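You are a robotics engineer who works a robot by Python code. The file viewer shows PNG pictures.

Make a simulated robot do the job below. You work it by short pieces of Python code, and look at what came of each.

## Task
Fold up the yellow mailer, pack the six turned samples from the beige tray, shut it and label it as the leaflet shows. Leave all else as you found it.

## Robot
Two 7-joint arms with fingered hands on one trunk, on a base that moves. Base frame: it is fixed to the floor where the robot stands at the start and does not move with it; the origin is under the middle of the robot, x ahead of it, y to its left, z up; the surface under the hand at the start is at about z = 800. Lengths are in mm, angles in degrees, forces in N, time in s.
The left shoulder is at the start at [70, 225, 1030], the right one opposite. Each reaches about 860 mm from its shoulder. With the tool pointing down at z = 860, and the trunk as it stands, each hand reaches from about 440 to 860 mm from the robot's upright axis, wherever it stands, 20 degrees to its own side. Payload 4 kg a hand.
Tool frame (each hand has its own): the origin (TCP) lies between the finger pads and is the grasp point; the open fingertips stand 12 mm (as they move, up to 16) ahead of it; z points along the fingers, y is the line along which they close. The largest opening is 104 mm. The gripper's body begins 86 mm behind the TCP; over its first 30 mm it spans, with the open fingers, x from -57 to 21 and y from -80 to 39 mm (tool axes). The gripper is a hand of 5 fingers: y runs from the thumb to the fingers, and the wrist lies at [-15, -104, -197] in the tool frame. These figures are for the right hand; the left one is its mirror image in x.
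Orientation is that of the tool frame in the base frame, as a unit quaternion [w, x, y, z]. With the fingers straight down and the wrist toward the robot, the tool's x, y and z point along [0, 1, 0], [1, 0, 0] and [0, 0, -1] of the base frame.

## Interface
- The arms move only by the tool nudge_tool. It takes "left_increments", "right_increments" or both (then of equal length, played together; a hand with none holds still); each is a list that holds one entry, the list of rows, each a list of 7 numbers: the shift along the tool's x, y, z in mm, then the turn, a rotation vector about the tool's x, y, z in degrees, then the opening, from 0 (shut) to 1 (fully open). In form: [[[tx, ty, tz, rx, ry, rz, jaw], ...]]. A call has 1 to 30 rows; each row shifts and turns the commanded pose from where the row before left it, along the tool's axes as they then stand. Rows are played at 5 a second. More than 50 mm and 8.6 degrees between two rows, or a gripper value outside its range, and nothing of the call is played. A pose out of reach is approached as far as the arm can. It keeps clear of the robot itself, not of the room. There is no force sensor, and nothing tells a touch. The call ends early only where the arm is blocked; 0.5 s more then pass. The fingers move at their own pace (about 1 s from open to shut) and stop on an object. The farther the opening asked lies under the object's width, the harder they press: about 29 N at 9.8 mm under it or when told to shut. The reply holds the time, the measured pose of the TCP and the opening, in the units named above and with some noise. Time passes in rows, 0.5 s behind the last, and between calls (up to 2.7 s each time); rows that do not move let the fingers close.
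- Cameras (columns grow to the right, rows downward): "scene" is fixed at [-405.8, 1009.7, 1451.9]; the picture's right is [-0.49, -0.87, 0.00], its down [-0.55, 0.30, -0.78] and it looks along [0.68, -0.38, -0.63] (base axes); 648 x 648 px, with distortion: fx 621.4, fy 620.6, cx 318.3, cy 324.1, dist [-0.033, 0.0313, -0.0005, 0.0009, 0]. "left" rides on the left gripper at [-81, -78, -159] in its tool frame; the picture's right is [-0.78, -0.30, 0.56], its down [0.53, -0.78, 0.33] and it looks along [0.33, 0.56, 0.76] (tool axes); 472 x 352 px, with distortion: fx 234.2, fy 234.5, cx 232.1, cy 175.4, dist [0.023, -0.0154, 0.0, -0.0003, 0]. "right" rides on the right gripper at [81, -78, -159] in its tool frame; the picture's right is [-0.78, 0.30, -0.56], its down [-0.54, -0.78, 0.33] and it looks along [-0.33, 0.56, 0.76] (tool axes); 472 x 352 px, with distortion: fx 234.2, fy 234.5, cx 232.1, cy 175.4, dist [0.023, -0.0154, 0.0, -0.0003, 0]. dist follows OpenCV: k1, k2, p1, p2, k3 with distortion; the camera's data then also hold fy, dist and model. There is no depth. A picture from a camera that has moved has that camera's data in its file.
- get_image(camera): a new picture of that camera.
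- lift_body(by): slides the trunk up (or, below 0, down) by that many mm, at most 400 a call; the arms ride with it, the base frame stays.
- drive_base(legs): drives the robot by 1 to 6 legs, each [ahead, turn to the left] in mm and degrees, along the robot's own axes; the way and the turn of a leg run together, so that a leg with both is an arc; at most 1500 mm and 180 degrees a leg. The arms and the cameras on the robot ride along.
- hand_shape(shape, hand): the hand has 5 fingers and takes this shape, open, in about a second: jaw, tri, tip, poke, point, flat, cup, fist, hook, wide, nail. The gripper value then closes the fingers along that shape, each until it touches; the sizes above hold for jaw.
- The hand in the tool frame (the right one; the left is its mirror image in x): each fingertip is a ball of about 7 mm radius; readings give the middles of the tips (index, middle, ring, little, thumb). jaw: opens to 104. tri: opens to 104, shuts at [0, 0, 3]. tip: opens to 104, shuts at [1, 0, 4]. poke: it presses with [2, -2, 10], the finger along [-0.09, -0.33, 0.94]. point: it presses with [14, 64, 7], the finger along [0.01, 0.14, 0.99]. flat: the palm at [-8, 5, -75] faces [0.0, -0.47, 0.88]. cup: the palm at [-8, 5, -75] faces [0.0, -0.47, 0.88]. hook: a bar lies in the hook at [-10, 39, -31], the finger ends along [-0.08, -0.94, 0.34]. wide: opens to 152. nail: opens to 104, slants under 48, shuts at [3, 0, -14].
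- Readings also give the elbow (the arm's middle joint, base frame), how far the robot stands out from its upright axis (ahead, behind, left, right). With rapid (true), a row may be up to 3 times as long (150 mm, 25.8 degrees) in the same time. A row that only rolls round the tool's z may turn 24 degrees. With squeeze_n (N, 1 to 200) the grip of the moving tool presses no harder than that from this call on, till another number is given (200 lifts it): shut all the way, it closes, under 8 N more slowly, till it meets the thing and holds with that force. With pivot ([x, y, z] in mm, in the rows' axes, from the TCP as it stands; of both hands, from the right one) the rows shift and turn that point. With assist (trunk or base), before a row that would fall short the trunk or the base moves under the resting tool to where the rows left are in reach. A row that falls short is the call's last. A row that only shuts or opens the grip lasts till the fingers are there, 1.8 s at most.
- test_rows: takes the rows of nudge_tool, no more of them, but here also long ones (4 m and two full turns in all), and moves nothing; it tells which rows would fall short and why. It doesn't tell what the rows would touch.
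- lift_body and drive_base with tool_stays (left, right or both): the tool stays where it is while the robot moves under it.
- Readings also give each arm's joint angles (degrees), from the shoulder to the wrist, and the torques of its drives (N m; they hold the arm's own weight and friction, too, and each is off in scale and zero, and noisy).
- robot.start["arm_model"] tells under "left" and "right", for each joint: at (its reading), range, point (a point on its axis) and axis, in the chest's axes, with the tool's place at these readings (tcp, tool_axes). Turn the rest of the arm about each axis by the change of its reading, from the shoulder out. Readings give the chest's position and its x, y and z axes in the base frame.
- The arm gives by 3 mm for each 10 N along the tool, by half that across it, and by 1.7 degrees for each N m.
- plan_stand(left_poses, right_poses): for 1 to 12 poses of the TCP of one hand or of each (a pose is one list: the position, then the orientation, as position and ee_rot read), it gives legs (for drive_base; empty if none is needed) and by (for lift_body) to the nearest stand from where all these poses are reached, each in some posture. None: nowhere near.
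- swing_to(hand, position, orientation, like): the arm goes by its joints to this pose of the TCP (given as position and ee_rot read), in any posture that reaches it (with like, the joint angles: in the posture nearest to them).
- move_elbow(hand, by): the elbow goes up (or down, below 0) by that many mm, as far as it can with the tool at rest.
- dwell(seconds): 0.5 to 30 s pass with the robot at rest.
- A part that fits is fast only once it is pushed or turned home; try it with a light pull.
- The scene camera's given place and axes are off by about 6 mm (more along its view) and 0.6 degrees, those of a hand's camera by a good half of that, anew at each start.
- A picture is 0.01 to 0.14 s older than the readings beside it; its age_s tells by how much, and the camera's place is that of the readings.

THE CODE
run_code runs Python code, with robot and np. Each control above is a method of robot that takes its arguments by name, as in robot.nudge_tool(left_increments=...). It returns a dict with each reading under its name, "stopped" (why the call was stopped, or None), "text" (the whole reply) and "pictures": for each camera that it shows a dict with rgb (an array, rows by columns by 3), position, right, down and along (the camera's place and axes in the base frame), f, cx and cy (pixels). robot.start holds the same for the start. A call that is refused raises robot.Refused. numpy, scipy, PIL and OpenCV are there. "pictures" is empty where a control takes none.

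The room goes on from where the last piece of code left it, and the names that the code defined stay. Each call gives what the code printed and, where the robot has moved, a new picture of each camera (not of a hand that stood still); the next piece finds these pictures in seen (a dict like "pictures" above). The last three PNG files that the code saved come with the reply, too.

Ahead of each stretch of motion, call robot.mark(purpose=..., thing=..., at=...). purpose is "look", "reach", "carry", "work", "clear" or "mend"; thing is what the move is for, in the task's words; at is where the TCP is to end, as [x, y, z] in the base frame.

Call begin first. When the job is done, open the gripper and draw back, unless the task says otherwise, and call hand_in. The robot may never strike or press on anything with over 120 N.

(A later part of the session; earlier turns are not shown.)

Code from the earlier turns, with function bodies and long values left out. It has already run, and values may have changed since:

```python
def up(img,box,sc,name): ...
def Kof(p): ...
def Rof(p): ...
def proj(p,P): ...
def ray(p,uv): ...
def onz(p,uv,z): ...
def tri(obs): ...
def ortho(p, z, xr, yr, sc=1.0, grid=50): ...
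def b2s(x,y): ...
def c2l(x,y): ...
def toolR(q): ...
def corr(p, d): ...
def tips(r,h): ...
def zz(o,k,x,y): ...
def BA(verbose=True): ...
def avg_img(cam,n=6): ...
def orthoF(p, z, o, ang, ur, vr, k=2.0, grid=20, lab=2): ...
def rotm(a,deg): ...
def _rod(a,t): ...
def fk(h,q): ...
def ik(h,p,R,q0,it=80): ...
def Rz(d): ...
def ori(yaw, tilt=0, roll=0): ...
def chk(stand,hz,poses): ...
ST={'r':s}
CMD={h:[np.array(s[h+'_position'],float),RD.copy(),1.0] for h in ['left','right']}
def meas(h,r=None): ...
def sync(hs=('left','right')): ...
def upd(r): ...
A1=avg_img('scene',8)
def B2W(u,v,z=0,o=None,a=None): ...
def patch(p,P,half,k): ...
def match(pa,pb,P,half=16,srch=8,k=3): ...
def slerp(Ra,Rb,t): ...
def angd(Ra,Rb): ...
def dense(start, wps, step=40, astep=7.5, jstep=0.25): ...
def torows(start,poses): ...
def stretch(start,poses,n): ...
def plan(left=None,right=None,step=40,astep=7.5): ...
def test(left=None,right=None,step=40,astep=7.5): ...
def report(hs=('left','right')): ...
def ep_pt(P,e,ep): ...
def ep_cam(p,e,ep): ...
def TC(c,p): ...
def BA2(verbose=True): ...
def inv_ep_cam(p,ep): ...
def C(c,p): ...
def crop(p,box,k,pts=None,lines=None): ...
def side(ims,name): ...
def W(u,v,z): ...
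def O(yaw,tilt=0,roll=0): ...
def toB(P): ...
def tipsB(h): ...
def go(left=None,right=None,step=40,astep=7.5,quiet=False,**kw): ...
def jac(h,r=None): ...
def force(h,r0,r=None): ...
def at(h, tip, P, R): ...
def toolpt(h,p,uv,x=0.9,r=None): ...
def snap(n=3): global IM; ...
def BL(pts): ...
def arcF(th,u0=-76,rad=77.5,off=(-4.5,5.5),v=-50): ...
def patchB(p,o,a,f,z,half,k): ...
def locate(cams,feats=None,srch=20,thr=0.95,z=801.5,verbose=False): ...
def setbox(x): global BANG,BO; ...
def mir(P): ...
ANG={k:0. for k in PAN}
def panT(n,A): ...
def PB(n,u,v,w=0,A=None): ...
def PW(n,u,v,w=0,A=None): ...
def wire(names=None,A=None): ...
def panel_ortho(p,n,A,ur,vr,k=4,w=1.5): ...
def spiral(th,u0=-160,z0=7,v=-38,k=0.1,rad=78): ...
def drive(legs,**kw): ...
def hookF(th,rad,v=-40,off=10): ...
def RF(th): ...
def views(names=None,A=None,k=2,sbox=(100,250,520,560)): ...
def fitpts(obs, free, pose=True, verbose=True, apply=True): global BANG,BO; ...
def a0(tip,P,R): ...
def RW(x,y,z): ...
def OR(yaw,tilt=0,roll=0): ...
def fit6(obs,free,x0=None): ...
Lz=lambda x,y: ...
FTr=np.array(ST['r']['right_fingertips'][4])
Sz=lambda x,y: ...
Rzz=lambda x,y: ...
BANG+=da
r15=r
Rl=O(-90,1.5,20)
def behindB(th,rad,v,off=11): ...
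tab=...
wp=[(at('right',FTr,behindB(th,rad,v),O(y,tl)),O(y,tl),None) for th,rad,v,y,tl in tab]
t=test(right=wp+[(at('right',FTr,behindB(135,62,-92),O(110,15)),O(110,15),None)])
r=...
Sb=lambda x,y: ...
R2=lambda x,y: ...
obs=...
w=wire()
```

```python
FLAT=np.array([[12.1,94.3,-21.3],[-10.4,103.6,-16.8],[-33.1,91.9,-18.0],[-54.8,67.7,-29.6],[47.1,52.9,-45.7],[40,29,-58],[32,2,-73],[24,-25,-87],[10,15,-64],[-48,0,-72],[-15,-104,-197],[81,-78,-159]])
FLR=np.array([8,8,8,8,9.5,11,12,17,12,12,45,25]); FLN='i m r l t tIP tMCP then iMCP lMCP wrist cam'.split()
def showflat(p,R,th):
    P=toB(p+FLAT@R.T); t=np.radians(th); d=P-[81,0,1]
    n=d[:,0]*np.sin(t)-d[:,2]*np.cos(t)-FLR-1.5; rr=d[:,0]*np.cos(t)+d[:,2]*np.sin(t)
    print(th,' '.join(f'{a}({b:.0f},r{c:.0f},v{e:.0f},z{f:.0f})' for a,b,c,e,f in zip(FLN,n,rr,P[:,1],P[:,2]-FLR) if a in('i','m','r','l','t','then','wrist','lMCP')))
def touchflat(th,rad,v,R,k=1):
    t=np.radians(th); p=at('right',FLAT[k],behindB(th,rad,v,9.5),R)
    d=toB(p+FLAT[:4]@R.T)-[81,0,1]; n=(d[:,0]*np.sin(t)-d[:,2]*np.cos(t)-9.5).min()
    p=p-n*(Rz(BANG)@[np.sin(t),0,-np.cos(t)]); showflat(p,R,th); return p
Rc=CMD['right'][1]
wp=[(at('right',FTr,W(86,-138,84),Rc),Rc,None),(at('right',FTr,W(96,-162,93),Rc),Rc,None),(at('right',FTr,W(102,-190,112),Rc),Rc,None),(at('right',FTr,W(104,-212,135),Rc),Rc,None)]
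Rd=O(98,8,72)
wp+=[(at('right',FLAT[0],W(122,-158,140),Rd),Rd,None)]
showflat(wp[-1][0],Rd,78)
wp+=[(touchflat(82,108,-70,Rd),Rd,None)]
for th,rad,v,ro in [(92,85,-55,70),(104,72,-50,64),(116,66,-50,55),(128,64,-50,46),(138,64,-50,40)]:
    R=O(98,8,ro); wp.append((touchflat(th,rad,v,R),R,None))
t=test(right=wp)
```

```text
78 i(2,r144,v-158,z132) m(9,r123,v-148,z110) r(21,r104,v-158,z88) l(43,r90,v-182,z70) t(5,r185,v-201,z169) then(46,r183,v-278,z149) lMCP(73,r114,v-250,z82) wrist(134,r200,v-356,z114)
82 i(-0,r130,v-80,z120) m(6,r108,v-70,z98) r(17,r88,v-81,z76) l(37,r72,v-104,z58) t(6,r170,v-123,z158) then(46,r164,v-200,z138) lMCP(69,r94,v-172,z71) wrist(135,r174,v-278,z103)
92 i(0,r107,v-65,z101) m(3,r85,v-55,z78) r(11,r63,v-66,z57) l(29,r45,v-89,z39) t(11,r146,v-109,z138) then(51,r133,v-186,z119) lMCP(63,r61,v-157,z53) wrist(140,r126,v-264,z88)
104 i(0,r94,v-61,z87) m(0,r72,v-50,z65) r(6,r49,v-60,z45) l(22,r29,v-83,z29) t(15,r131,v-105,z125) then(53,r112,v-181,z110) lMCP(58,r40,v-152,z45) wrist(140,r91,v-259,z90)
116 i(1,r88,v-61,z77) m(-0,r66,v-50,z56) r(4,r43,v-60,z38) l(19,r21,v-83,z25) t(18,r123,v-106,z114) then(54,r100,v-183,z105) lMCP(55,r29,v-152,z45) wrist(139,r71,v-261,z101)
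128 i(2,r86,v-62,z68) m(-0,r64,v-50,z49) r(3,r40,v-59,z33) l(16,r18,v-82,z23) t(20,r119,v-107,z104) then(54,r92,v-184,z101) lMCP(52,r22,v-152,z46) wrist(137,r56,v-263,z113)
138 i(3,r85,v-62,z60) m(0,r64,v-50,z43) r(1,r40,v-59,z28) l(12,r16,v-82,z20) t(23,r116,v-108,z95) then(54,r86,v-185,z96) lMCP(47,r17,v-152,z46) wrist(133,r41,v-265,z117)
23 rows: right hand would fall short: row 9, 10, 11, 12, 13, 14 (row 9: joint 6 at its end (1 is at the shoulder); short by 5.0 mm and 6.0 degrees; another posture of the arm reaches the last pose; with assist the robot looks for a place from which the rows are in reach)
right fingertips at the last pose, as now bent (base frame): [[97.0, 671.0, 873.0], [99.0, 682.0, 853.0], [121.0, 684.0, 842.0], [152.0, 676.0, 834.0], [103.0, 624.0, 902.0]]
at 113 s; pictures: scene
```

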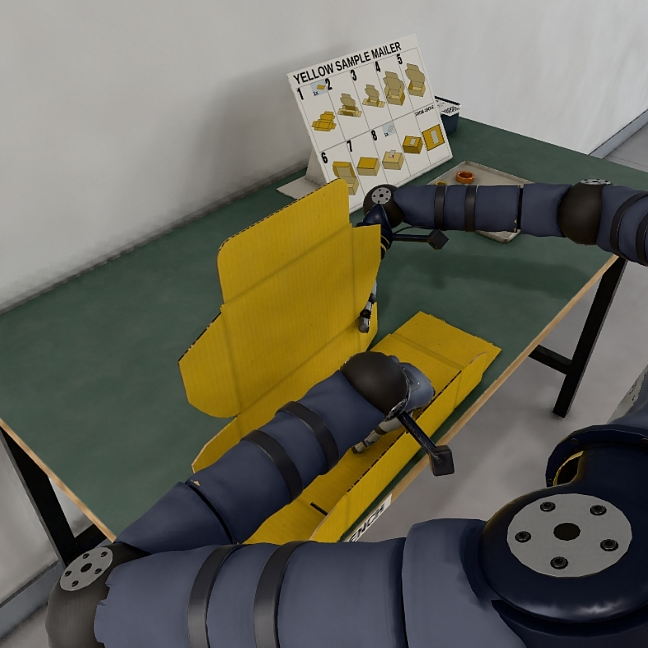

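```python
wp=wp[:3]+[(at('right',FTr,W(98,-214,130),Rc),Rc,None)]
Rd=O(93,10,56)
wp+=[(touchflat(100,122,-148,Rd),Rd,None)]
wp+=[(touchflat(102,105,-75,Rd),Rd,None)]
for th,rad,v,ro in [(108,80,-55,54),(117,68,-50,52),(128,64,-50,46),(138,64,-50,40)]:
    R=O(94,9,ro); wp.append((touchflat(th,rad,v,R),R,None))
t=test(right=wp)
```

```text
100 i(-0,r144,v-158,z136) m(6,r122,v-148,z116) r(15,r101,v-159,z97) l(32,r84,v-184,z83) t(2,r182,v-204,z173) then(33,r171,v-286,z162) lMCP(56,r101,v-257,z101) wrist(112,r173,v-377,z154)
102 i(-0,r127,v-85,z119) m(5,r105,v-75,z99) r(14,r84,v-86,z79) l(30,r66,v-111,z66) t(3,r165,v-131,z156) then(34,r153,v-213,z144) lMCP(55,r83,v-184,z84) wrist(113,r151,v-304,z137)
108 i(-0,r102,v-66,z93) m(3,r80,v-55,z73) r(11,r58,v-66,z54) l(26,r39,v-90,z41) t(7,r140,v-111,z130) then(40,r125,v-191,z121) lMCP(55,r54,v-162,z61) wrist(121,r116,v-279,z118)
117 i(-0,r90,v-61,z78) m(1,r68,v-50,z58) r(5,r45,v-61,z40) l(18,r25,v-85,z28) t(12,r127,v-106,z115) then(42,r107,v-186,z107) lMCP(48,r35,v-157,z48) wrist(122,r84,v-274,z107)
128 i(1,r86,v-61,z68) m(-0,r64,v-50,z49) r(2,r41,v-61,z33) l(14,r19,v-85,z22) t(16,r121,v-106,z103) then(44,r97,v-187,z99) lMCP(44,r26,v-157,z45) wrist(121,r65,v-275,z110)
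138 i(3,r86,v-61,z60) m(0,r64,v-50,z43) r(1,r41,v-61,z28) l(10,r18,v-85,z20) t(20,r119,v-107,z94) then(45,r93,v-187,z94) lMCP(41,r22,v-157,z44) wrist(119,r53,v-276,z114)
18 rows: every row is in reach
right fingertips at the last pose, as now bent (base frame): [[96.0, 671.0, 872.0], [100.0, 683.0, 853.0], [121.0, 682.0, 841.0], [151.0, 672.0, 834.0], [98.0, 623.0, 901.0]]
at 113 s; pictures: scene
```

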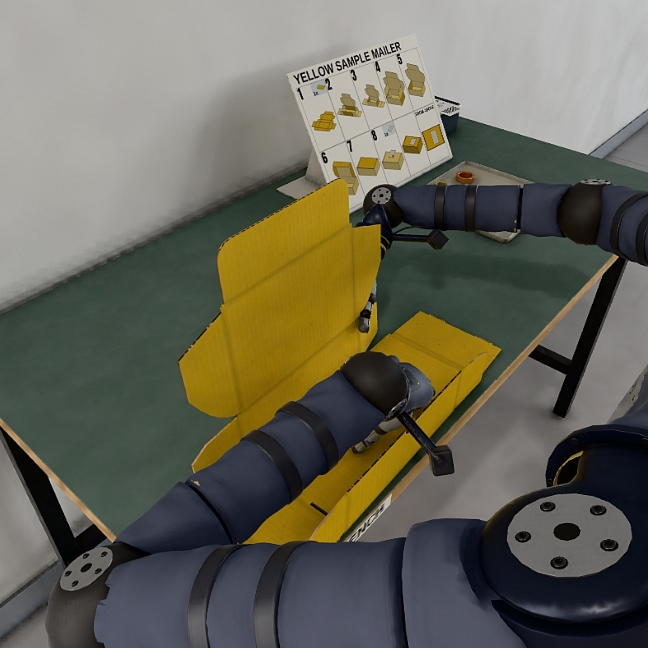

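```python
robot.mark(purpose='mend',thing='back wall of the yellow mailer',at=wp[4][0].tolist())
r=go(right=wp[:5],step=20); print(tipsB('right').round())
snap(3)
w=wire(A={'back':92,'lid':12,'beR':0,'duR':10})
side([crop(IM['right'],(0,0,472,300),2,None,w),crop(IM['scene'],(170,170,520,520),2,None,w)],'a.png')
```

```text
right box [  45.1 -247.9  112.7] err [-0.9  0.9 -0.5] [ 0.2  0.1 -0.5] w 0.1 q [76, 36, -85, 49, 143, -114, -49] tq [16.41, 1.87, 7.01, 0.9, 0.9, -0.68, -0.41]
[[  68. -156.  147.]
 [  77. -145.  125.]
 [  93. -154.  108.]
 [ 112. -176.   94.]
 [  67. -200.  178.]]
at 117 s; pictures: scene, right, a.png
```

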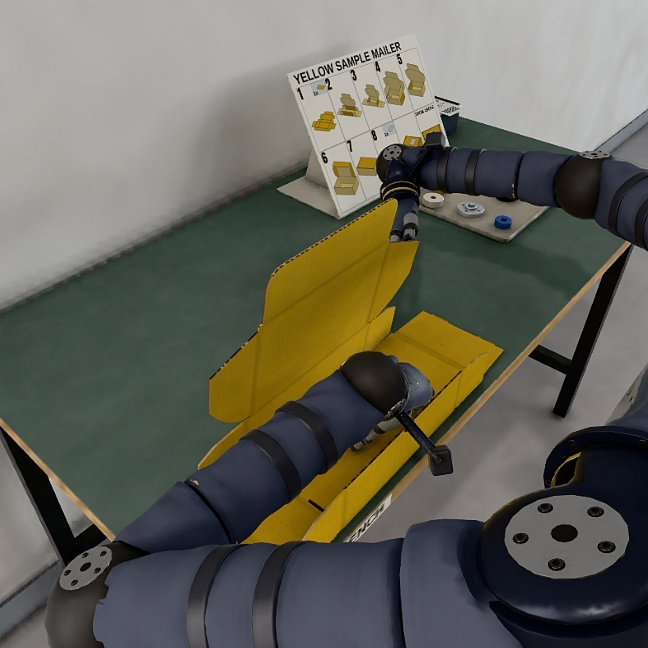

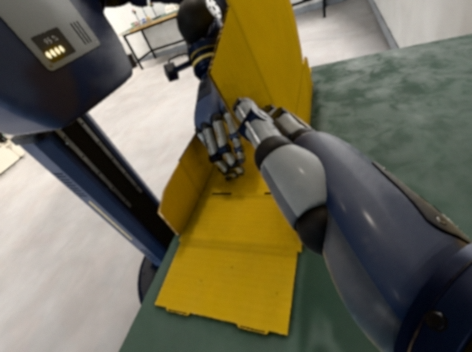

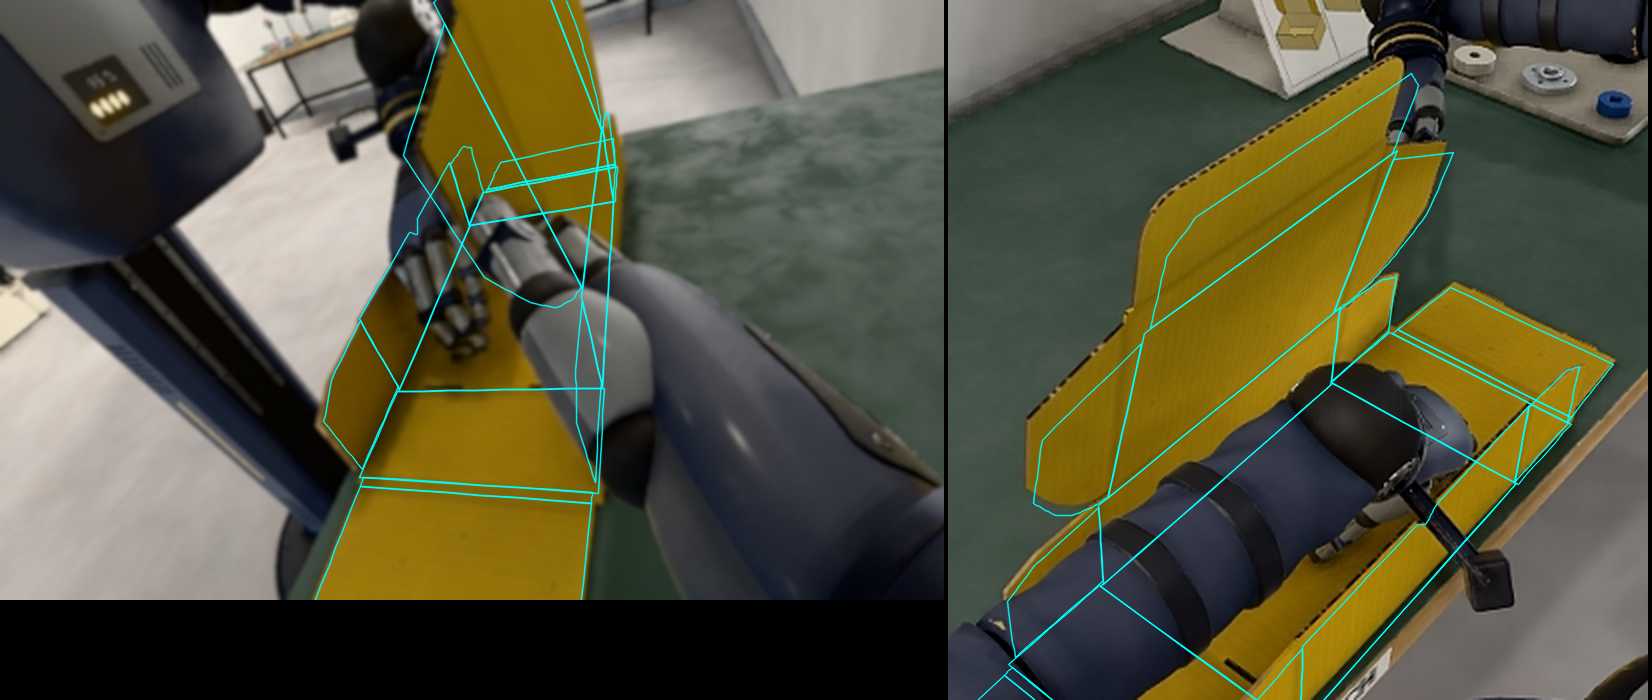

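```python
robot.mark(purpose='work',thing='back wall of the yellow mailer',at=wp[8][0].tolist())
r=go(right=wp[5:9],step=18); print(tipsB('right').round()); report(['left'])
snap(3)
w=wire(A={'back':122,'lid':-10,'beR':0,'duR':0})
side([crop(IM['right'],(0,0,472,352),2,None,w),crop(IM['scene'],(170,220,540,570),2,None,w)],'a.png')
```

```text
right box [  25.7 -151.9   44.6] err [ 0.4 -0.3  2.6] [ 1.  -0.1 -0.5] w 0.1 q [70, 35, -86, 66, 138, -93, -52] tq [13.4, 1.33, 6.23, 2.48, 0.14, -0.57, -0.37]
[[  42.  -59.   84.]
 [  53.  -48.   66.]
 [  71.  -57.   49.]
 [  93.  -78.   39.]
 [  34. -105.  114.]]
left box [-26.3 -40.5  12.6] err [-1.2 -3.6  9.6] [-0.3 -0.5 -0.1] w 95.6 q [63, 33, -87, 126, 46, -54, -2] tq [8.1, 3.01, 1.18, -0.91, 0.14, -1.88, -0.03]
at 120 s; pictures: scene, right, a.png
```

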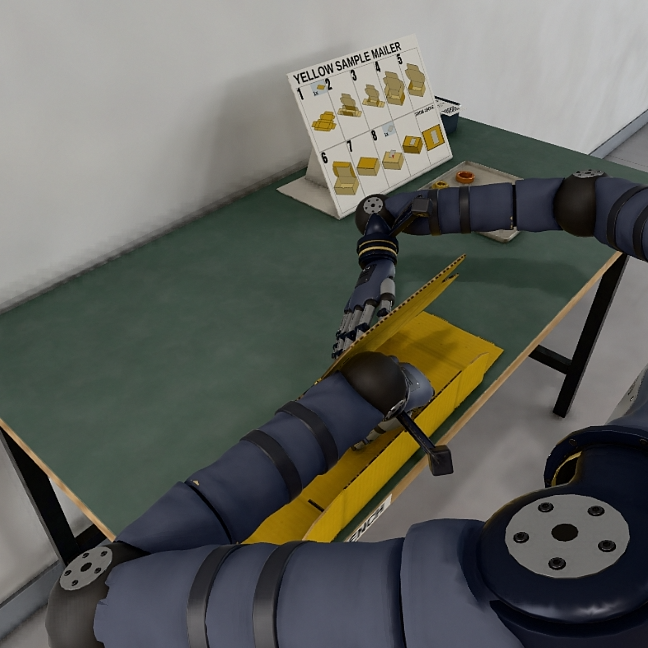

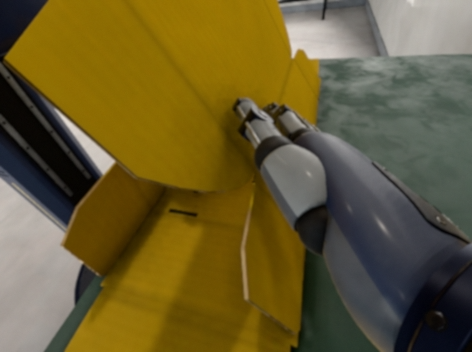

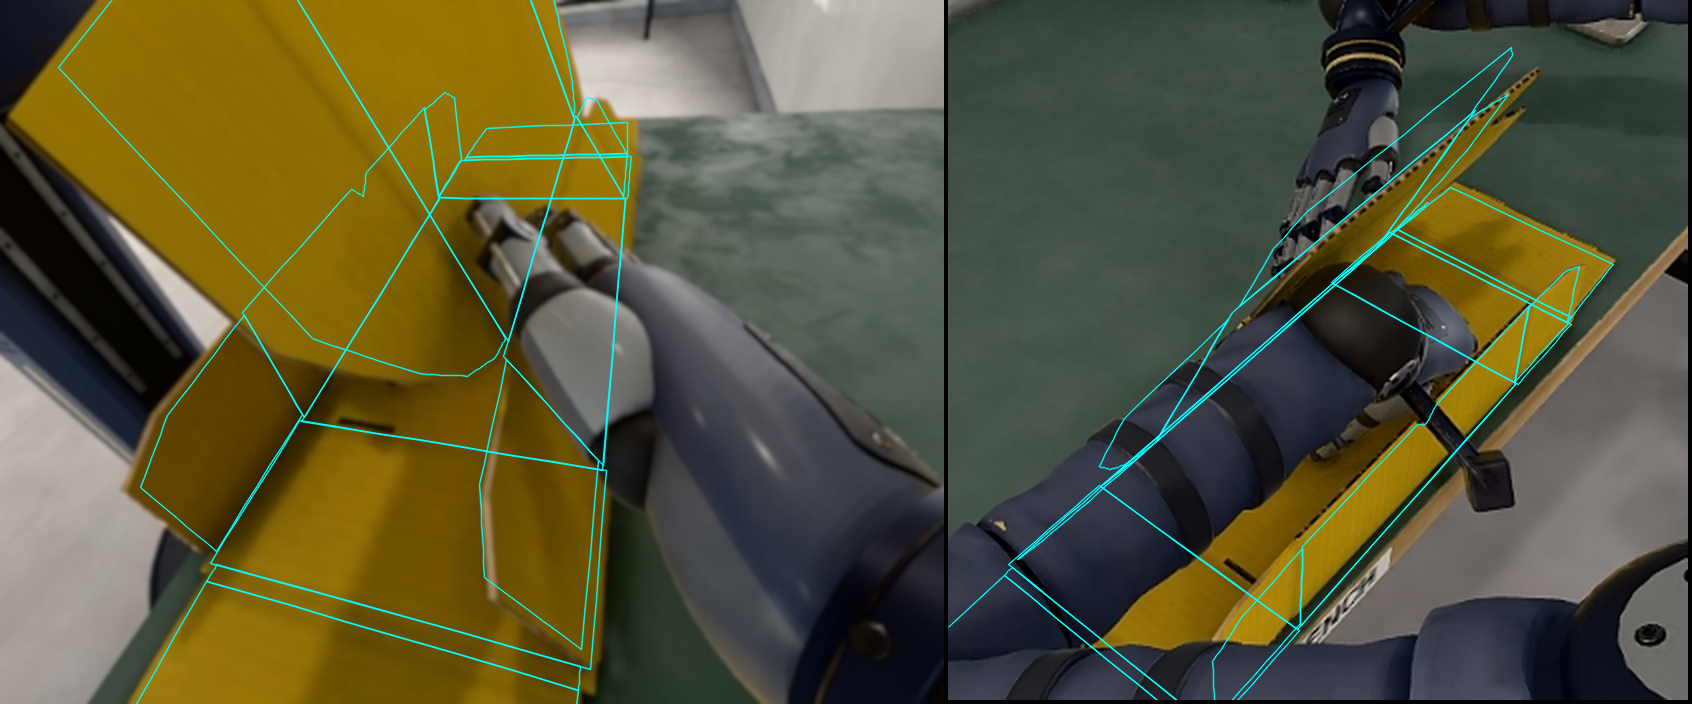

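```python
R=O(94,9,40); p=touchflat(140,64,-50,R)
robot.mark(purpose='work',thing='back wall of the yellow mailer',at=p.tolist())
r=go(right=[(p,R,None,3)]); print(tipsB('right').round())
snap(2); i1=crop(IM['right'],(100,0,400,352),2,None,wire(['back','beR','base'],A={'back':131,'lid':-10,'beR':0,'duR':0})); IM131=dict(IM)
wq=[]
for th,rad,v,ro in [(126,66,-52,42),(110,74,-56,42),(92,86,-62,40),(72,110,-80,35)]:
    R=O(92,10,ro); wq.append((touchflat(th,rad,v,R),R,None))
robot.mark(purpose='clear',thing='back wall of the yellow mailer',at=wq[-1][0].tolist())
r=go(right=wq,step=20); print(tipsB('right').round())
snap(3); ANG.update(back=88,lid=0,beR=0,duR=0)
w=wire()
side([i1,crop(IM['right'],(0,0,472,352),2,None,w)],'a.png'); side([crop(IM['scene'],(170,150,540,570),2.4,None,w)],'b.png')
```

```text
140 i(4,r86,v-61,z58) m(0,r64,v-50,z42) r(-0,r41,v-61,z26) l(9,r18,v-85,z18) t(22,r119,v-107,z93) then(47,r91,v-187,z92) lMCP(39,r21,v-157,z43) wrist(119,r47,v-276,z113)
right box [  20.  -151.3   34.9] err [3.9 0.2 3.8] [ 1.6  0.7 -1.3] w 0.1 q [69, 39, -84, 73, 136, -88, -54] tq [10.4, 1.52, 4.31, 3.98, -0.35, -1.63, -0.6]
[[  34.  -60.   76.]
 [  46.  -50.   57.]
 [  66.  -57.   45.]
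 [  89.  -79.   37.]
 [  25. -103.  105.]]
126 i(-0,r88,v-62,z70) m(2,r66,v-52,z53) r(6,r43,v-63,z37) l(18,r23,v-88,z28) t(9,r125,v-108,z105) then(35,r107,v-191,z102) lMCP(44,r35,v-162,z51) wrist(111,r86,v-284,z118)
110 i(-0,r95,v-66,z86) m(8,r74,v-56,z68) r(18,r53,v-67,z53) l(35,r37,v-92,z43) t(-2,r133,v-112,z120) then(28,r125,v-195,z117) lMCP(57,r57,v-166,z66) wrist(105,r134,v-288,z133)
92 i(-0,r103,v-72,z96) m(14,r86,v-62,z80) r(31,r70,v-73,z65) l(53,r61,v-98,z56) t(-15,r139,v-118,z130) then(16,r144,v-201,z129) lMCP(67,r88,v-172,z79) wrist(84,r188,v-294,z148)
72 i(-0,r119,v-91,z104) m(20,r110,v-80,z88) r(42,r103,v-91,z75) l(66,r104,v-116,z68) t(-29,r146,v-136,z136) then(-3,r166,v-219,z137) lMCP(67,r135,v-190,z93) wrist(37,r246,v-313,z165)
right box [ 117.4 -178.9   74. ] err [-1.1  1.2 -0.1] [ 0.3 -0.2  0. ] w 0.1 q [77, 27, -82, 43, 134, -100, -63] tq [18.27, 1.01, 7.41, 0.83, 1.11, -0.38, -0.3]
[[ 125.  -92.  108.]
 [ 145.  -77.   99.]
 [ 164.  -86.   89.]
 [ 187. -108.   82.]
 [ 115. -132.  144.]]
at 123 s; pictures: scene, right, a.png, b.png
```

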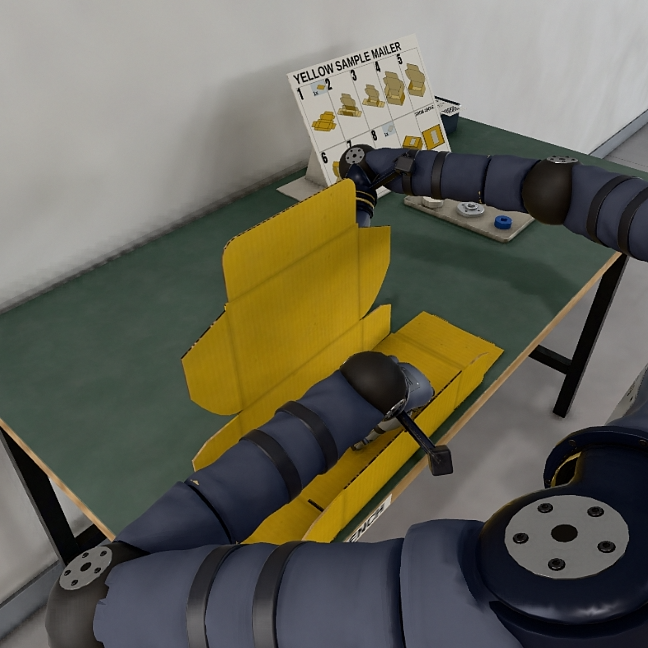

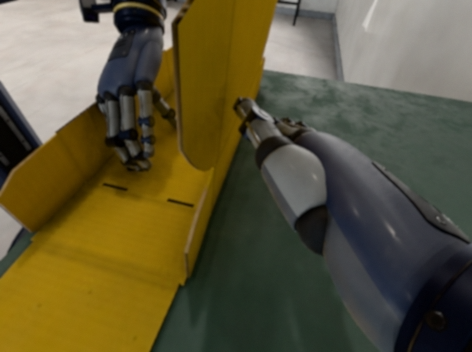

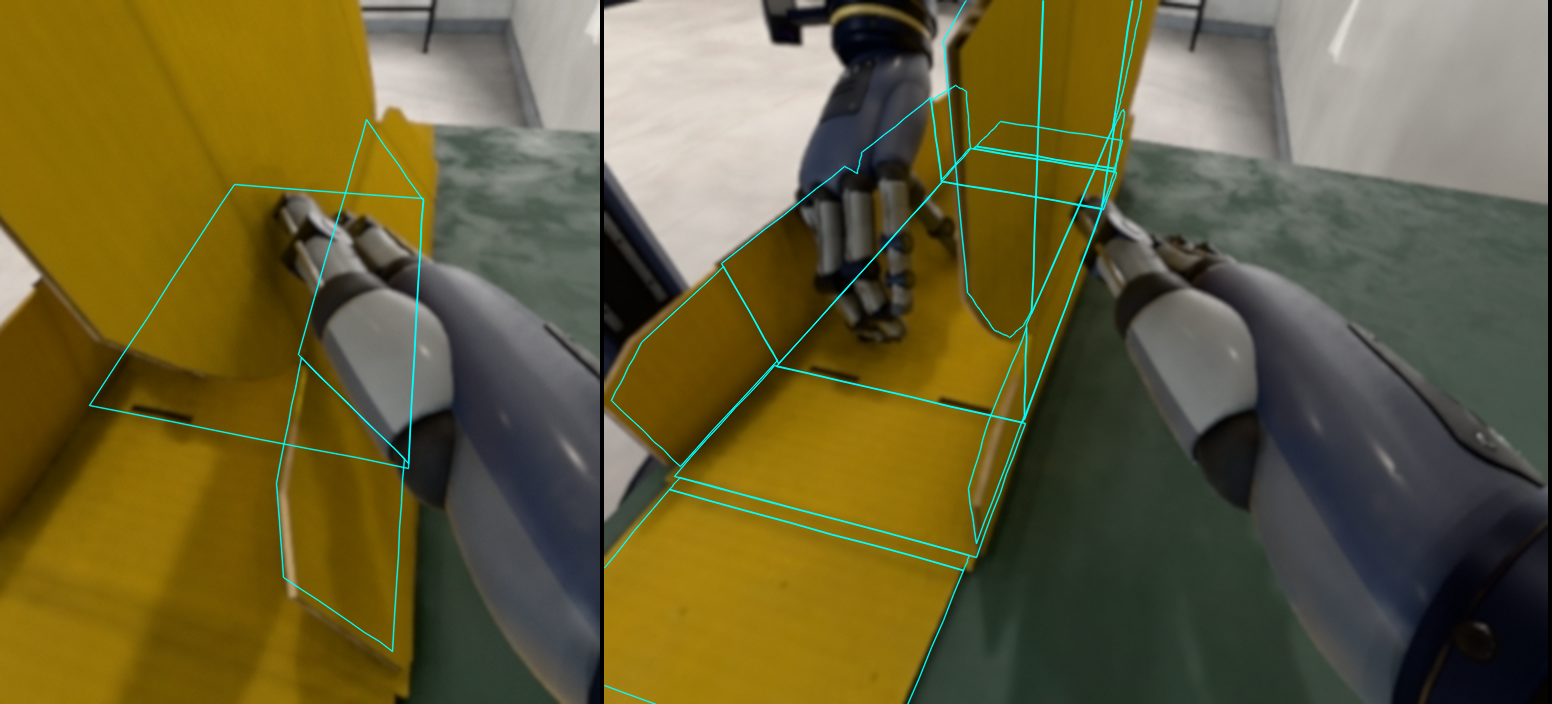

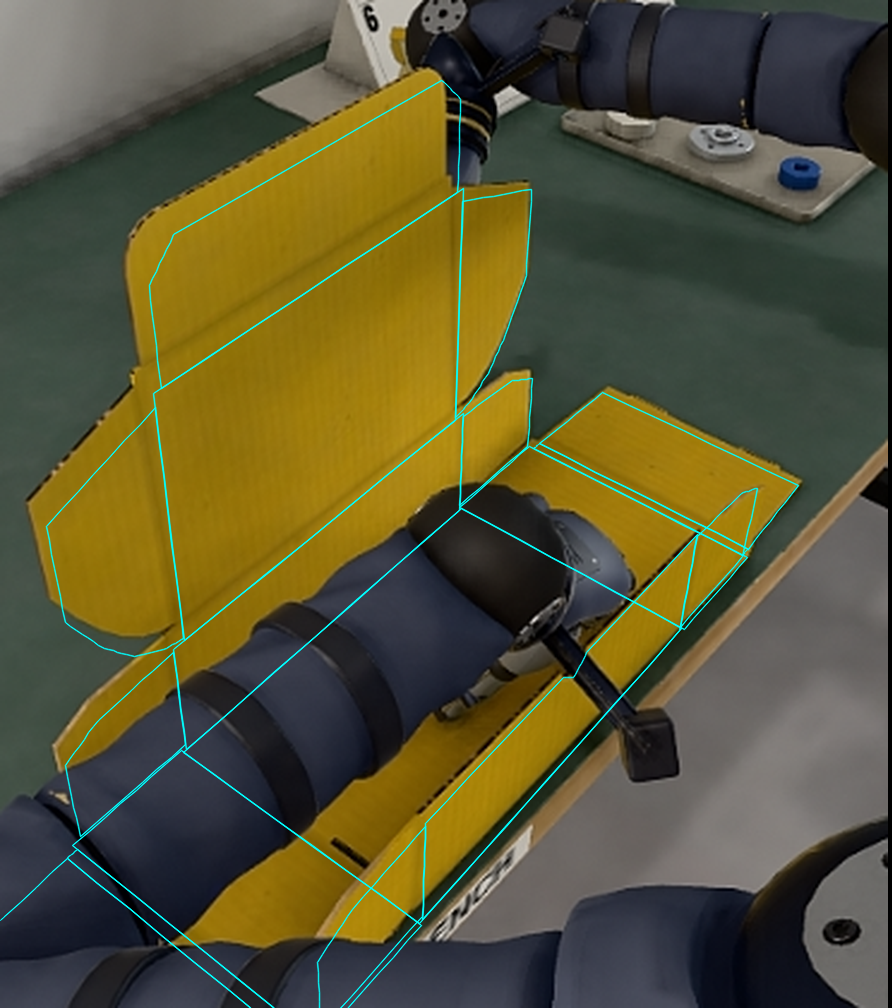

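```python
Sb=lambda x,y: zz((170,150),2.4,x,y); R2=lambda x,y: zz((0,0),2,x-604,y)
obs=[('scene','inR',76,-289,1.5,Sb(609,387)),('scene','inR',-76,-289,1.5,Sb(801,481)),('right','base',44,-121,1.5,R2(965,406)),('right','base',-43,-121,1.5,R2(834,374)),('scene','lid',320,-117,1.5,Sb(451,175)),('scene','lid',320,117,1.5,Sb(133,369)),('scene','duR',289,-186,1.5,Sb(529,183)),('scene','duL',289,186,1.5,Sb(29,503)),('scene','back',160,118,1.5,Sb(174,630)),('scene','beR',142,-202,1.5,Sb(529,371)),('scene','beL',142,202,0,Sb(54,746)),('right','beR',142,-202,0,R2(977,508)),('scene','front',-159,-125,0,Sb(697,536)),('scene','front',-159,125,0,Sb(420,812)),('right','front',-159,-125,0,R2(719,266)),('right','outR',82.5,-206.5,1.5,R2(973,570))]
fitpts(obs,['back','lid','duR','duL','beR','beL','front'])
print(tipsB('left').round())
print(toB(onz(C('scene',A1),[(393,492),(519,355),(0,419),(215,640)],800)).round(), toB(ST['r']['chest position']).round(), BANG)
```

```text
shift [ 3.9 -4.3] turn -1.03 {'back': 83.4, 'lid': 1.8, 'duR': 5.5, 'duL': 0.7, 'beR': -0.9, 'beL': -0.8, 'front': 91.0} res [-0.3, 0.2, 0.5, 0.4, 0.9, 0.1, 0.8, -0.0, -1.3, 0.5, 0.3, 1.0, 0.1, -0.3, 0.3, -0.7, 0.6, -2.0, 0.8, 0.0, 0.5, -0.8, 0.5, -0.6, 0.4, -2.3, -0.1, 0.2, -0.0, 0.2, -0.7, -1.1]
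[[-37. -86.   8.]
 [-24. -89.  14.]
 [-10. -92.  24.]
 [ -1. -92.  46.]
 [-19.  18.   9.]]
[[ -96.   44.    0.]
 [ -98. -297.    0.]
 [ 387.  306.    0.]
 [ -63.  313.    0.]] [-411.   20.  319.] 20.75145779944225
at 123 s; pictures: none, as the robot has not moved
```

```python
import io,contextlib
def quietly(f,*a,**k):
    with contextlib.redirect_stdout(io.StringIO()): return f(*a,**k)
wq=[]
for th,rad,v,ro in [(90,90,-66,42),(108,74,-56,46),(124,66,-50,44),(137,64,-50,40),(144,64,-50,37)]:
    R=O(93,9,ro); wq.append((quietly(touchflat,th,rad,v,R),R,None))
wb=[]
for th,rad,v,ro in [(128,66,-52,40),(110,74,-56,40),(92,86,-66,36),(74,95,-110,25)]:
    R=O(92,8,ro); wb.append((quietly(touchflat,th,rad,v,R),R,None))
Re=O(95,-10,0)
wb+=[(at('right',FLAT[0],W(128,-186,72),O(94,0,8)),O(94,0,8),None),(at('right',FLAT[0],W(104,-186,48),Re),Re,None)]
t=test(right=wq+wb)
if 'fall short' not in t['text']:
    robot.mark(purpose='work',thing='back wall of the yellow mailer',at=wq[-1][0].tolist())
    r=go(right=wq,step=20); print(tipsB('right').round())
    snap(2); i1=crop(IM['right'],(100,0,400,352),2,None,wire(['back','beR','base'],A={'back':133,'lid':-10}))
    robot.mark(purpose='reach',thing='back right corner flap of the yellow mailer',at=wb[-1][0].tolist())
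    r=go(right=wb,step=25); print(tipsB('right').round())
    snap(3); ANG.update(back=88)
    w=wire()
    side([i1,crop(IM['right'],(0,0,472,352),2,None,w)],'a.png'); side([crop(IM['scene'],(170,150,540,570),2.4,None,w)],'b.png')
```

```text
15 rows: every row is in reach
right fingertips at the last pose, as now bent (base frame): [[214.0, 569.0, 846.0], [227.0, 592.0, 845.0], [251.0, 595.0, 850.0], [279.0, 587.0, 866.0], [199.0, 530.0, 880.0]]
right box [  15.6 -152.2   31.5] err [ 3.2 -1.1  4.6] [ 1.3  1.  -1.4] w 96.0 q [69, 42, -85, 77, 135, -83, -54] tq [10.33, -0.39, 4.8, 4.62, 0.16, -1.48, -0.83]
[[  30.  -61.   73.]
 [  44.  -50.   55.]
 [  63.  -59.   44.]
 [  86.  -81.   36.]
 [  20. -104.  104.]]
right box [ 123.6 -282.2   43.1] err [-0.8 -1.  -0.3] [-0.1 -0.   0.1] w 96.0 q [81, 50, -87, 78, 111, -77, -74] tq [15.68, 1.27, 9.35, 0.39, 0.88, -0.01, -0.23]
[[ 103. -185.   51.]
 [ 125. -174.   44.]
 [ 148. -180.   49.]
 [ 171. -197.   65.]
 [  76. -224.   79.]]
at 128 s; pictures: scene, right, a.png, b.png
```

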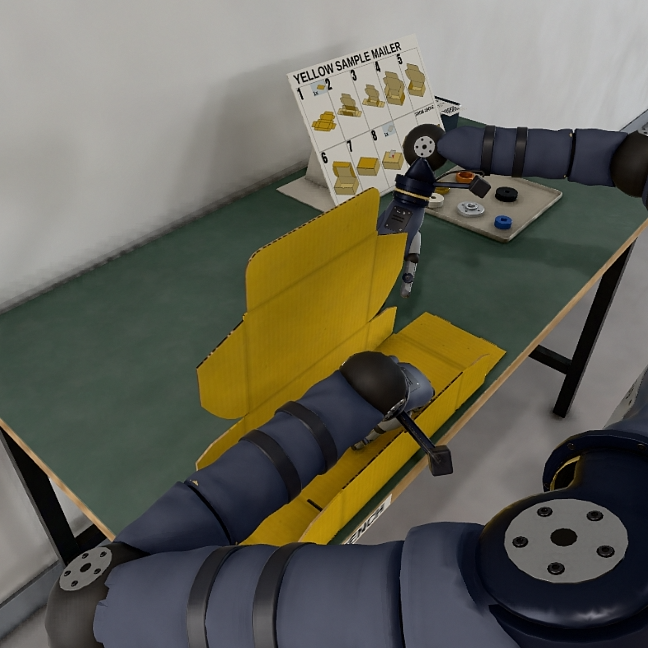

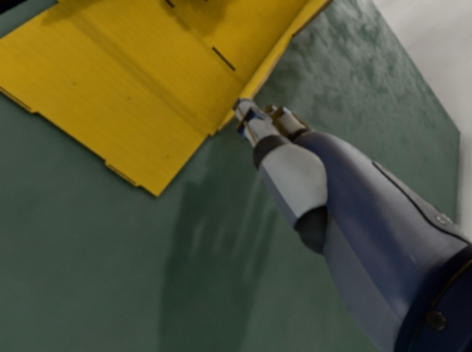

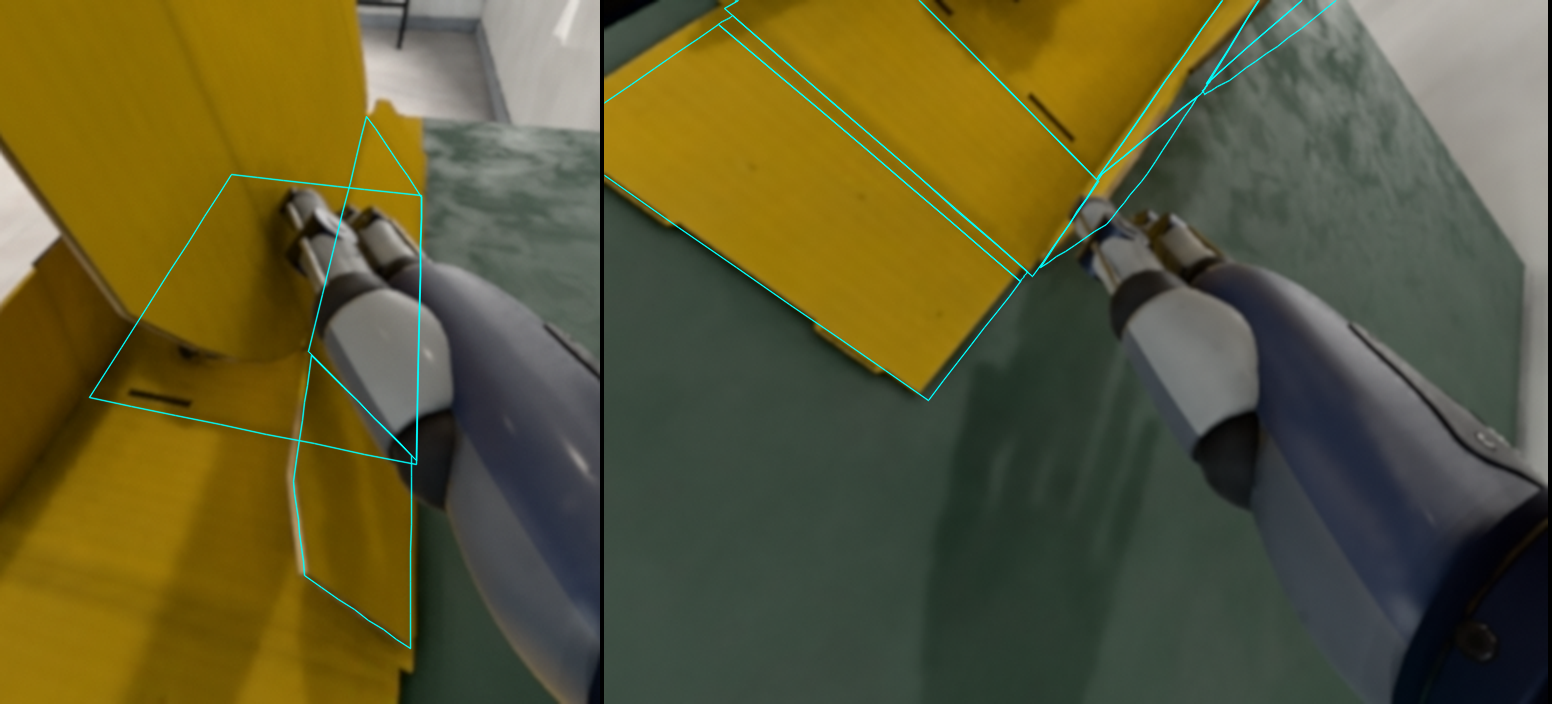

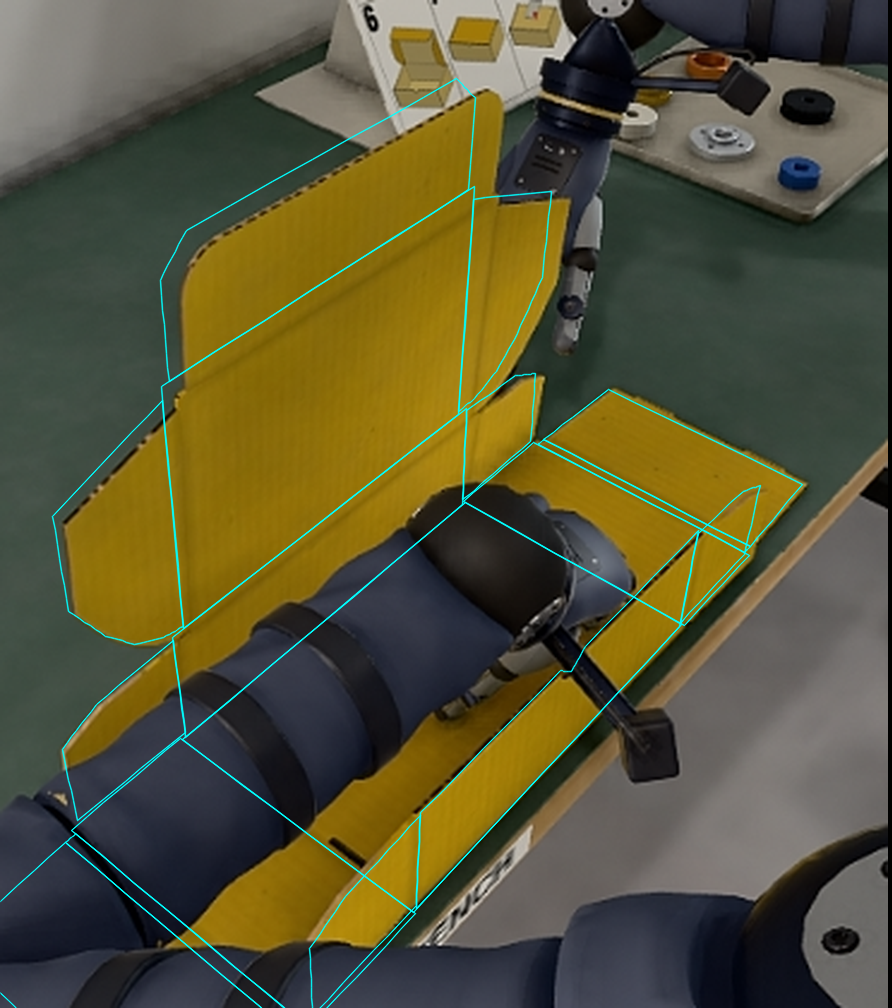

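```python
obs=[('scene','inR',76,-289,1.5,Sb(614,388)),('scene','inR',-76,-289,1.5,Sb(807,484)),('right','base',44,-121,1.5,R2(1051,117)),('right','inR',76,-289,0,R2(920,393)),('scene','lid',320,-117,1.5,Sb(497,198)),('scene','lid',320,117,1.5,Sb(178,396)),('scene','duR',289,-186,1.5,Sb(569,199)),('scene','duL',289,186,1.5,Sb(65,525)),('scene','back',160,118,1.5,Sb(180,632)),('scene','beR',142,-202,1.5,Sb(544,377)),('scene','beL',142,202,0,Sb(64,752)),('scene','front',-159,-125,0,Sb(697,536)),('scene','front',-159,125,0,Sb(420,812))]
fitpts(obs,['back','lid','duR','duL','beR','beL','front'])
pl=meas('left')[0]; Rl=O(-90,0,5)
wl=[(pl+[0,0,14],None,0.85,2),(W(0,30,30),O(-90,0,10),0.7),(W(2,68,26),Rl,0.62),(W(2,68,3),Rl,0.62,3)]
t=test(wl)
if 'fall short' not in t['text']:
    robot.mark(purpose='reach',thing='base of the yellow mailer',at=wl[-1][0].tolist())
    r=go(wl); print(tipsB('left').round())
    snap(4); ANG['front']=97
    w=wire()
    side([crop(IM['left'],(100,0,472,352),2.5,None,w)],'a.png')
```

```text
shift [-2.8  0.7] turn -0.33 {'back': 85.6, 'lid': 8.5, 'duR': 6.1, 'duL': -0.5, 'beR': 2.1, 'beL': 1.6, 'front': 92.7} res [-0.2, 1.0, 0.2, 0.7, 0.4, 0.6, -0.3, 0.1, -1.2, -0.9, 0.7, 1.1, -0.3, 0.6, -0.2, 0.3, 0.9, -0.8, -0.0, 0.1, 0.2, -0.2, 0.8, -1.4, -0.8, 0.8]
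8 rows: every row is in reach
left fingertips at the last pose, as now bent (base frame): [[40.0, 723.0, 799.0], [54.0, 728.0, 801.0], [70.0, 731.0, 806.0], [83.0, 737.0, 825.0], [9.0, 825.0, 801.0]]
left box [ 3.5 64.2 14. ] err [ 1.5 -3.8 11. ] [-0.6 -0.3  0.1] w 64.9 q [66, 49, -83, 121, 78, -51, -20] tq [4.32, 3.44, -0.64, -0.49, -0.54, -1.61, -0.21]
[[ -2.  27.  10.]
 [ 16.  25.  10.]
 [ 29.  24.  17.]
 [ 45.  22.  32.]
 [  4. 106.  11.]]
at 130 s; pictures: scene, left, a.png
```

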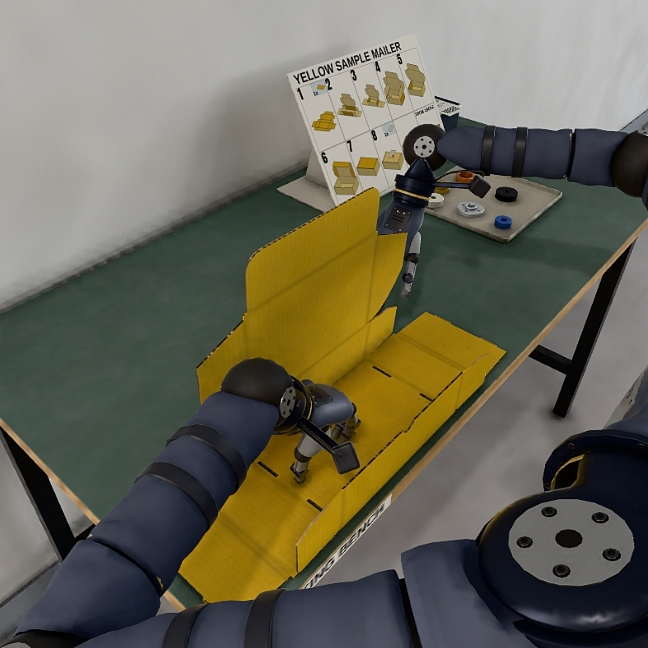

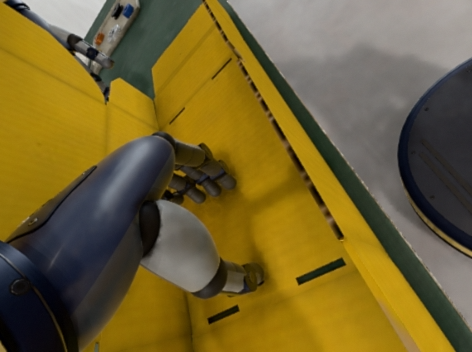

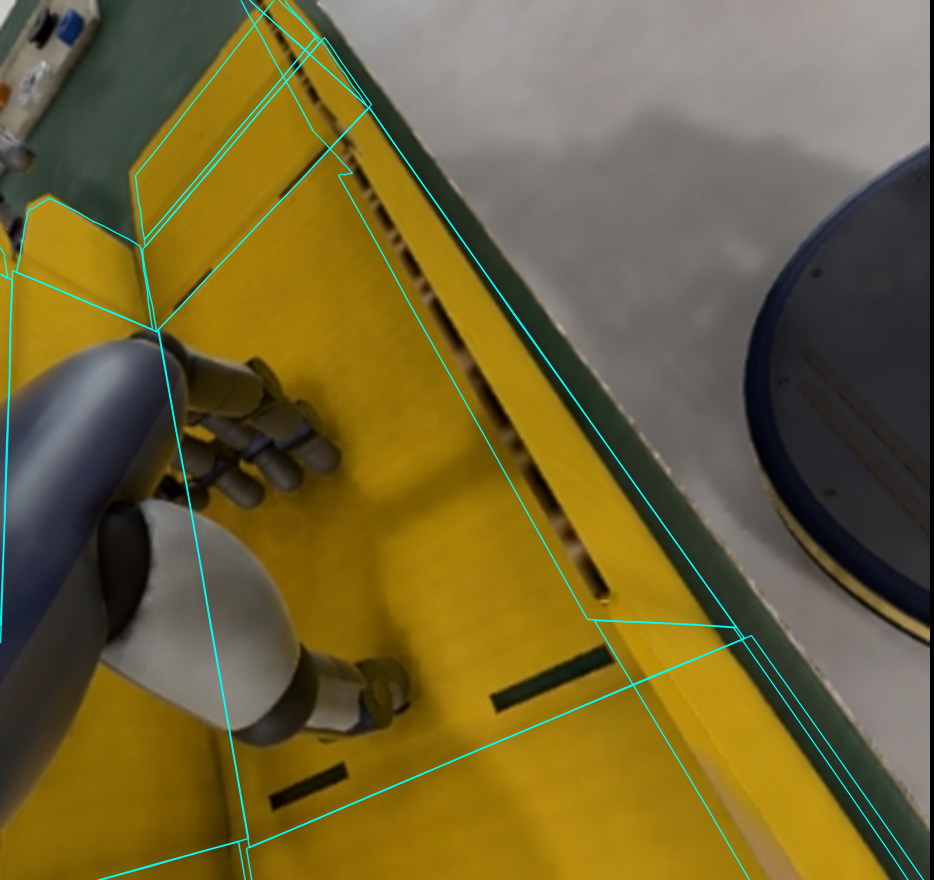

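```python
ANG['front']=93.5
def earframe(which,al):
    # which: (su,sv) corner signs ; returns hinge point, direction along the flap, outward normal (box frame)
    su,sv=which; a=np.radians(al)
    Cc=np.array([su*(84. if su>0 else 79.),sv*125.,0]); d=np.array([-su*np.sin(a),sv*np.cos(a),0]); n=np.array([su*np.cos(a),sv*np.sin(a),0])
    return Cc,d,n
def earpose(h,which,al,R,rad=56,z=46,k=1,show=True):
    F=FLAT*([1,1,1] if h=='right' else [-1,1,1]); Cc,d,n=earframe(which,al)
    p=at(h,F[k],W(*(Cc+rad*d+10*n+[0,0,z])),R)
    P=toB(p+F@R.T)-Cc; dn=P@n-FLR-1.5; rr=P@d
    ok=(rr<80+FLR*0.5)&(P[:,2]-FLR*0.5<76)
    j=np.argmin(np.where(ok,dn,1e3)); p=p-dn[j]*(Rz(BANG)@n)
    P=toB(p+F@R.T)
    if show: print(al,'by',FLN[j],'r',rr[j].round(),' '.join(f'{a}({q[0]:.0f},{q[1]:.0f},{q[2]:.0f})' for a,q in zip(FLN,P) if a in('i','m','l','t','then','lMCP','wrist','cam')))
    return p
we=[]
for al,y,tl,k in [(0,93,-10,0),(20,84,-12,0),(40,72,-14,1),(60,62,-15,1),(80,54,-15,1),(100,48,-15,1),(118,45,-15,1),(134,45,-15,1)]:
    R=O(y,tl); we.append((earpose('right',(1,-1),al,R,k=k),R,None))
t=test(right=we)
```

```text
0 by i r 56.0 i(94,-181,46) m(116,-171,40) l(162,-202,59) t(60,-219,77) then(87,-288,131) lMCP(158,-262,112) wrist(129,-344,253) cam(32,-330,212)
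20 by i r 56.0 i(74,-181,46) m(97,-175,40) l(138,-212,60) t(35,-212,78) then(51,-282,135) lMCP(125,-268,115) wrist(84,-340,259) cam(-9,-313,217)
40 by i r 72.0 i(45,-186,53) m(69,-186,46) l(101,-229,67) t(1,-208,86) then(3,-277,145) lMCP(78,-280,125) wrist(25,-337,271) cam(-62,-292,228)
60 by i r 75.0 i(24,-171,53) m(48,-174,46) l(72,-223,68) t(-23,-184,87) then(-32,-252,147) lMCP(41,-268,126) wrist(-20,-312,274) cam(-98,-254,230)
80 by i r 77.0 i(10,-148,53) m(32,-155,46) l(50,-206,68) t(-39,-154,87) then(-58,-220,147) lMCP(12,-246,126) wrist(-54,-282,274) cam(-123,-213,230)
100 by i r 79.0 i(4,-121,53) m(26,-130,46) l(38,-183,68) t(-44,-122,87) then(-70,-186,147) lMCP(-3,-219,126) wrist(-73,-247,274) cam(-134,-172,230)
118 by m r 56.0 i(9,-97,53) m(30,-107,46) l(39,-161,68) t(-40,-96,87) then(-69,-158,147) lMCP(-4,-194,126) wrist(-75,-219,274) cam(-133,-140,230)
134 by m r 56.0 i(16,-83,53) m(37,-93,46) l(46,-147,68) t(-33,-82,87) then(-62,-144,147) lMCP(3,-180,126) wrist(-68,-205,274) cam(-126,-126,230)
12 rows: every row is in reach
right fingertips at the last pose, as now bent (base frame): [[90.0, 639.0, 856.0], [114.0, 637.0, 849.0], [131.0, 621.0, 855.0], [144.0, 597.0, 872.0], [50.0, 621.0, 888.0]]
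at 130 s; pictures: scene
```

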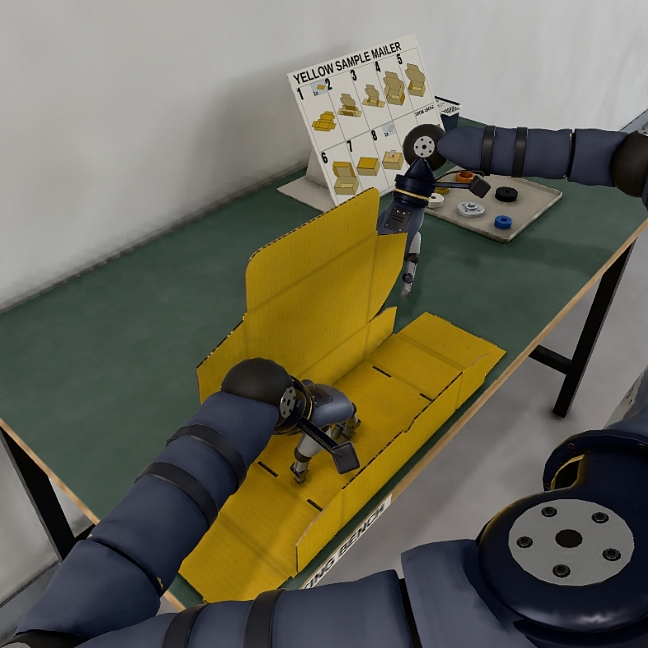

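```python
we=[]
for al,y,tl in [(0,93,-10),(20,84,-12),(40,72,-14),(60,61,-15),(80,51,-15),(100,43,-15),(118,37,-15),(133,34,-15)]:
    R=O(y,tl); we.append((earpose('right',(1,-1),al,R,k=0,rad=60,z=50,show=al>90),R,None))
wb=[]
for al,y,tl in [(115,37,-15),(95,42,-15),(70,48,-15)]:
    R=O(y,tl); wb.append((earpose('right',(1,-1),al,R,k=0,rad=60,z=50,show=False),R,None))
t=test(right=we+wb)
if 'fall short' not in t['text']:
    robot.mark(purpose='work',thing='back right corner flap of the yellow mailer',at=we[-1][0].tolist())
    r=go(right=we,step=22); print(tipsB('right').round())
    snap(2); i1=crop(IM['left'],(100,0,300,200),3.5,None,wire(['beR','base'],A={'beR':130}))
    robot.mark(purpose='clear',thing='back right corner flap of the yellow mailer',at=wb[-1][0].tolist())
    r=go(right=wb,step=22)
    snap(3); ANG.update(beR=90)
    w=wire(['beR','base','back'])
    side([i1,crop(IM['left'],(100,0,300,200),3.5,None,w)],'a.png'); side([crop(IM['scene'],(300,260,520,450),4,None,w)],'b.png')
```

```text
100 by i r 60.0 i(23,-124,50) m(44,-135,43) l(52,-189,65) t(-25,-121,84) then(-57,-182,144) lMCP(7,-221,123) wrist(-65,-243,271) cam(-119,-163,228)
118 by i r 60.0 i(27,-105,50) m(46,-118,43) l(48,-173,65) t(-21,-98,84) then(-59,-155,144) lMCP(0,-200,123) wrist(-74,-215,271) cam(-119,-129,228)
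133 by m r 36.0 i(32,-93,50) m(51,-107,43) l(50,-162,65) t(-16,-83,84) then(-56,-138,144) lMCP(1,-186,123) wrist(-74,-197,271) cam(-115,-109,228)
16 rows: every row is in reach
right fingertips at the last pose, as now bent (base frame): [[129.0, 577.0, 853.0], [154.0, 577.0, 846.0], [171.0, 561.0, 852.0], [186.0, 537.0, 869.0], [90.0, 557.0, 885.0]]
right box [ -43.5 -156.3   53. ] err [-2.1  0.7 -0.8] [ 0.1  0.1 -0.3] w 96.0 q [82, 58, -92, 136, 66, -71, 44] tq [10.33, 0.22, 8.2, 1.25, -0.32, 0.67, -0.21]
[[  33.  -91.   52.]
 [  50. -108.   43.]
 [  58. -128.   51.]
 [  55. -156.   67.]
 [ -12.  -85.   84.]]
right box [ -25.4 -235.7   53.7] err [-0.6 -1.4 -0.1] [ 0.  -0.2 -0. ] w 96.0 q [82, 71, -91, 129, 80, -63, 8] tq [9.28, 1.71, 8.28, 0.92, 0.05, 0.47, -0.23]
at 136 s; pictures: scene, right, a.png, b.png
```

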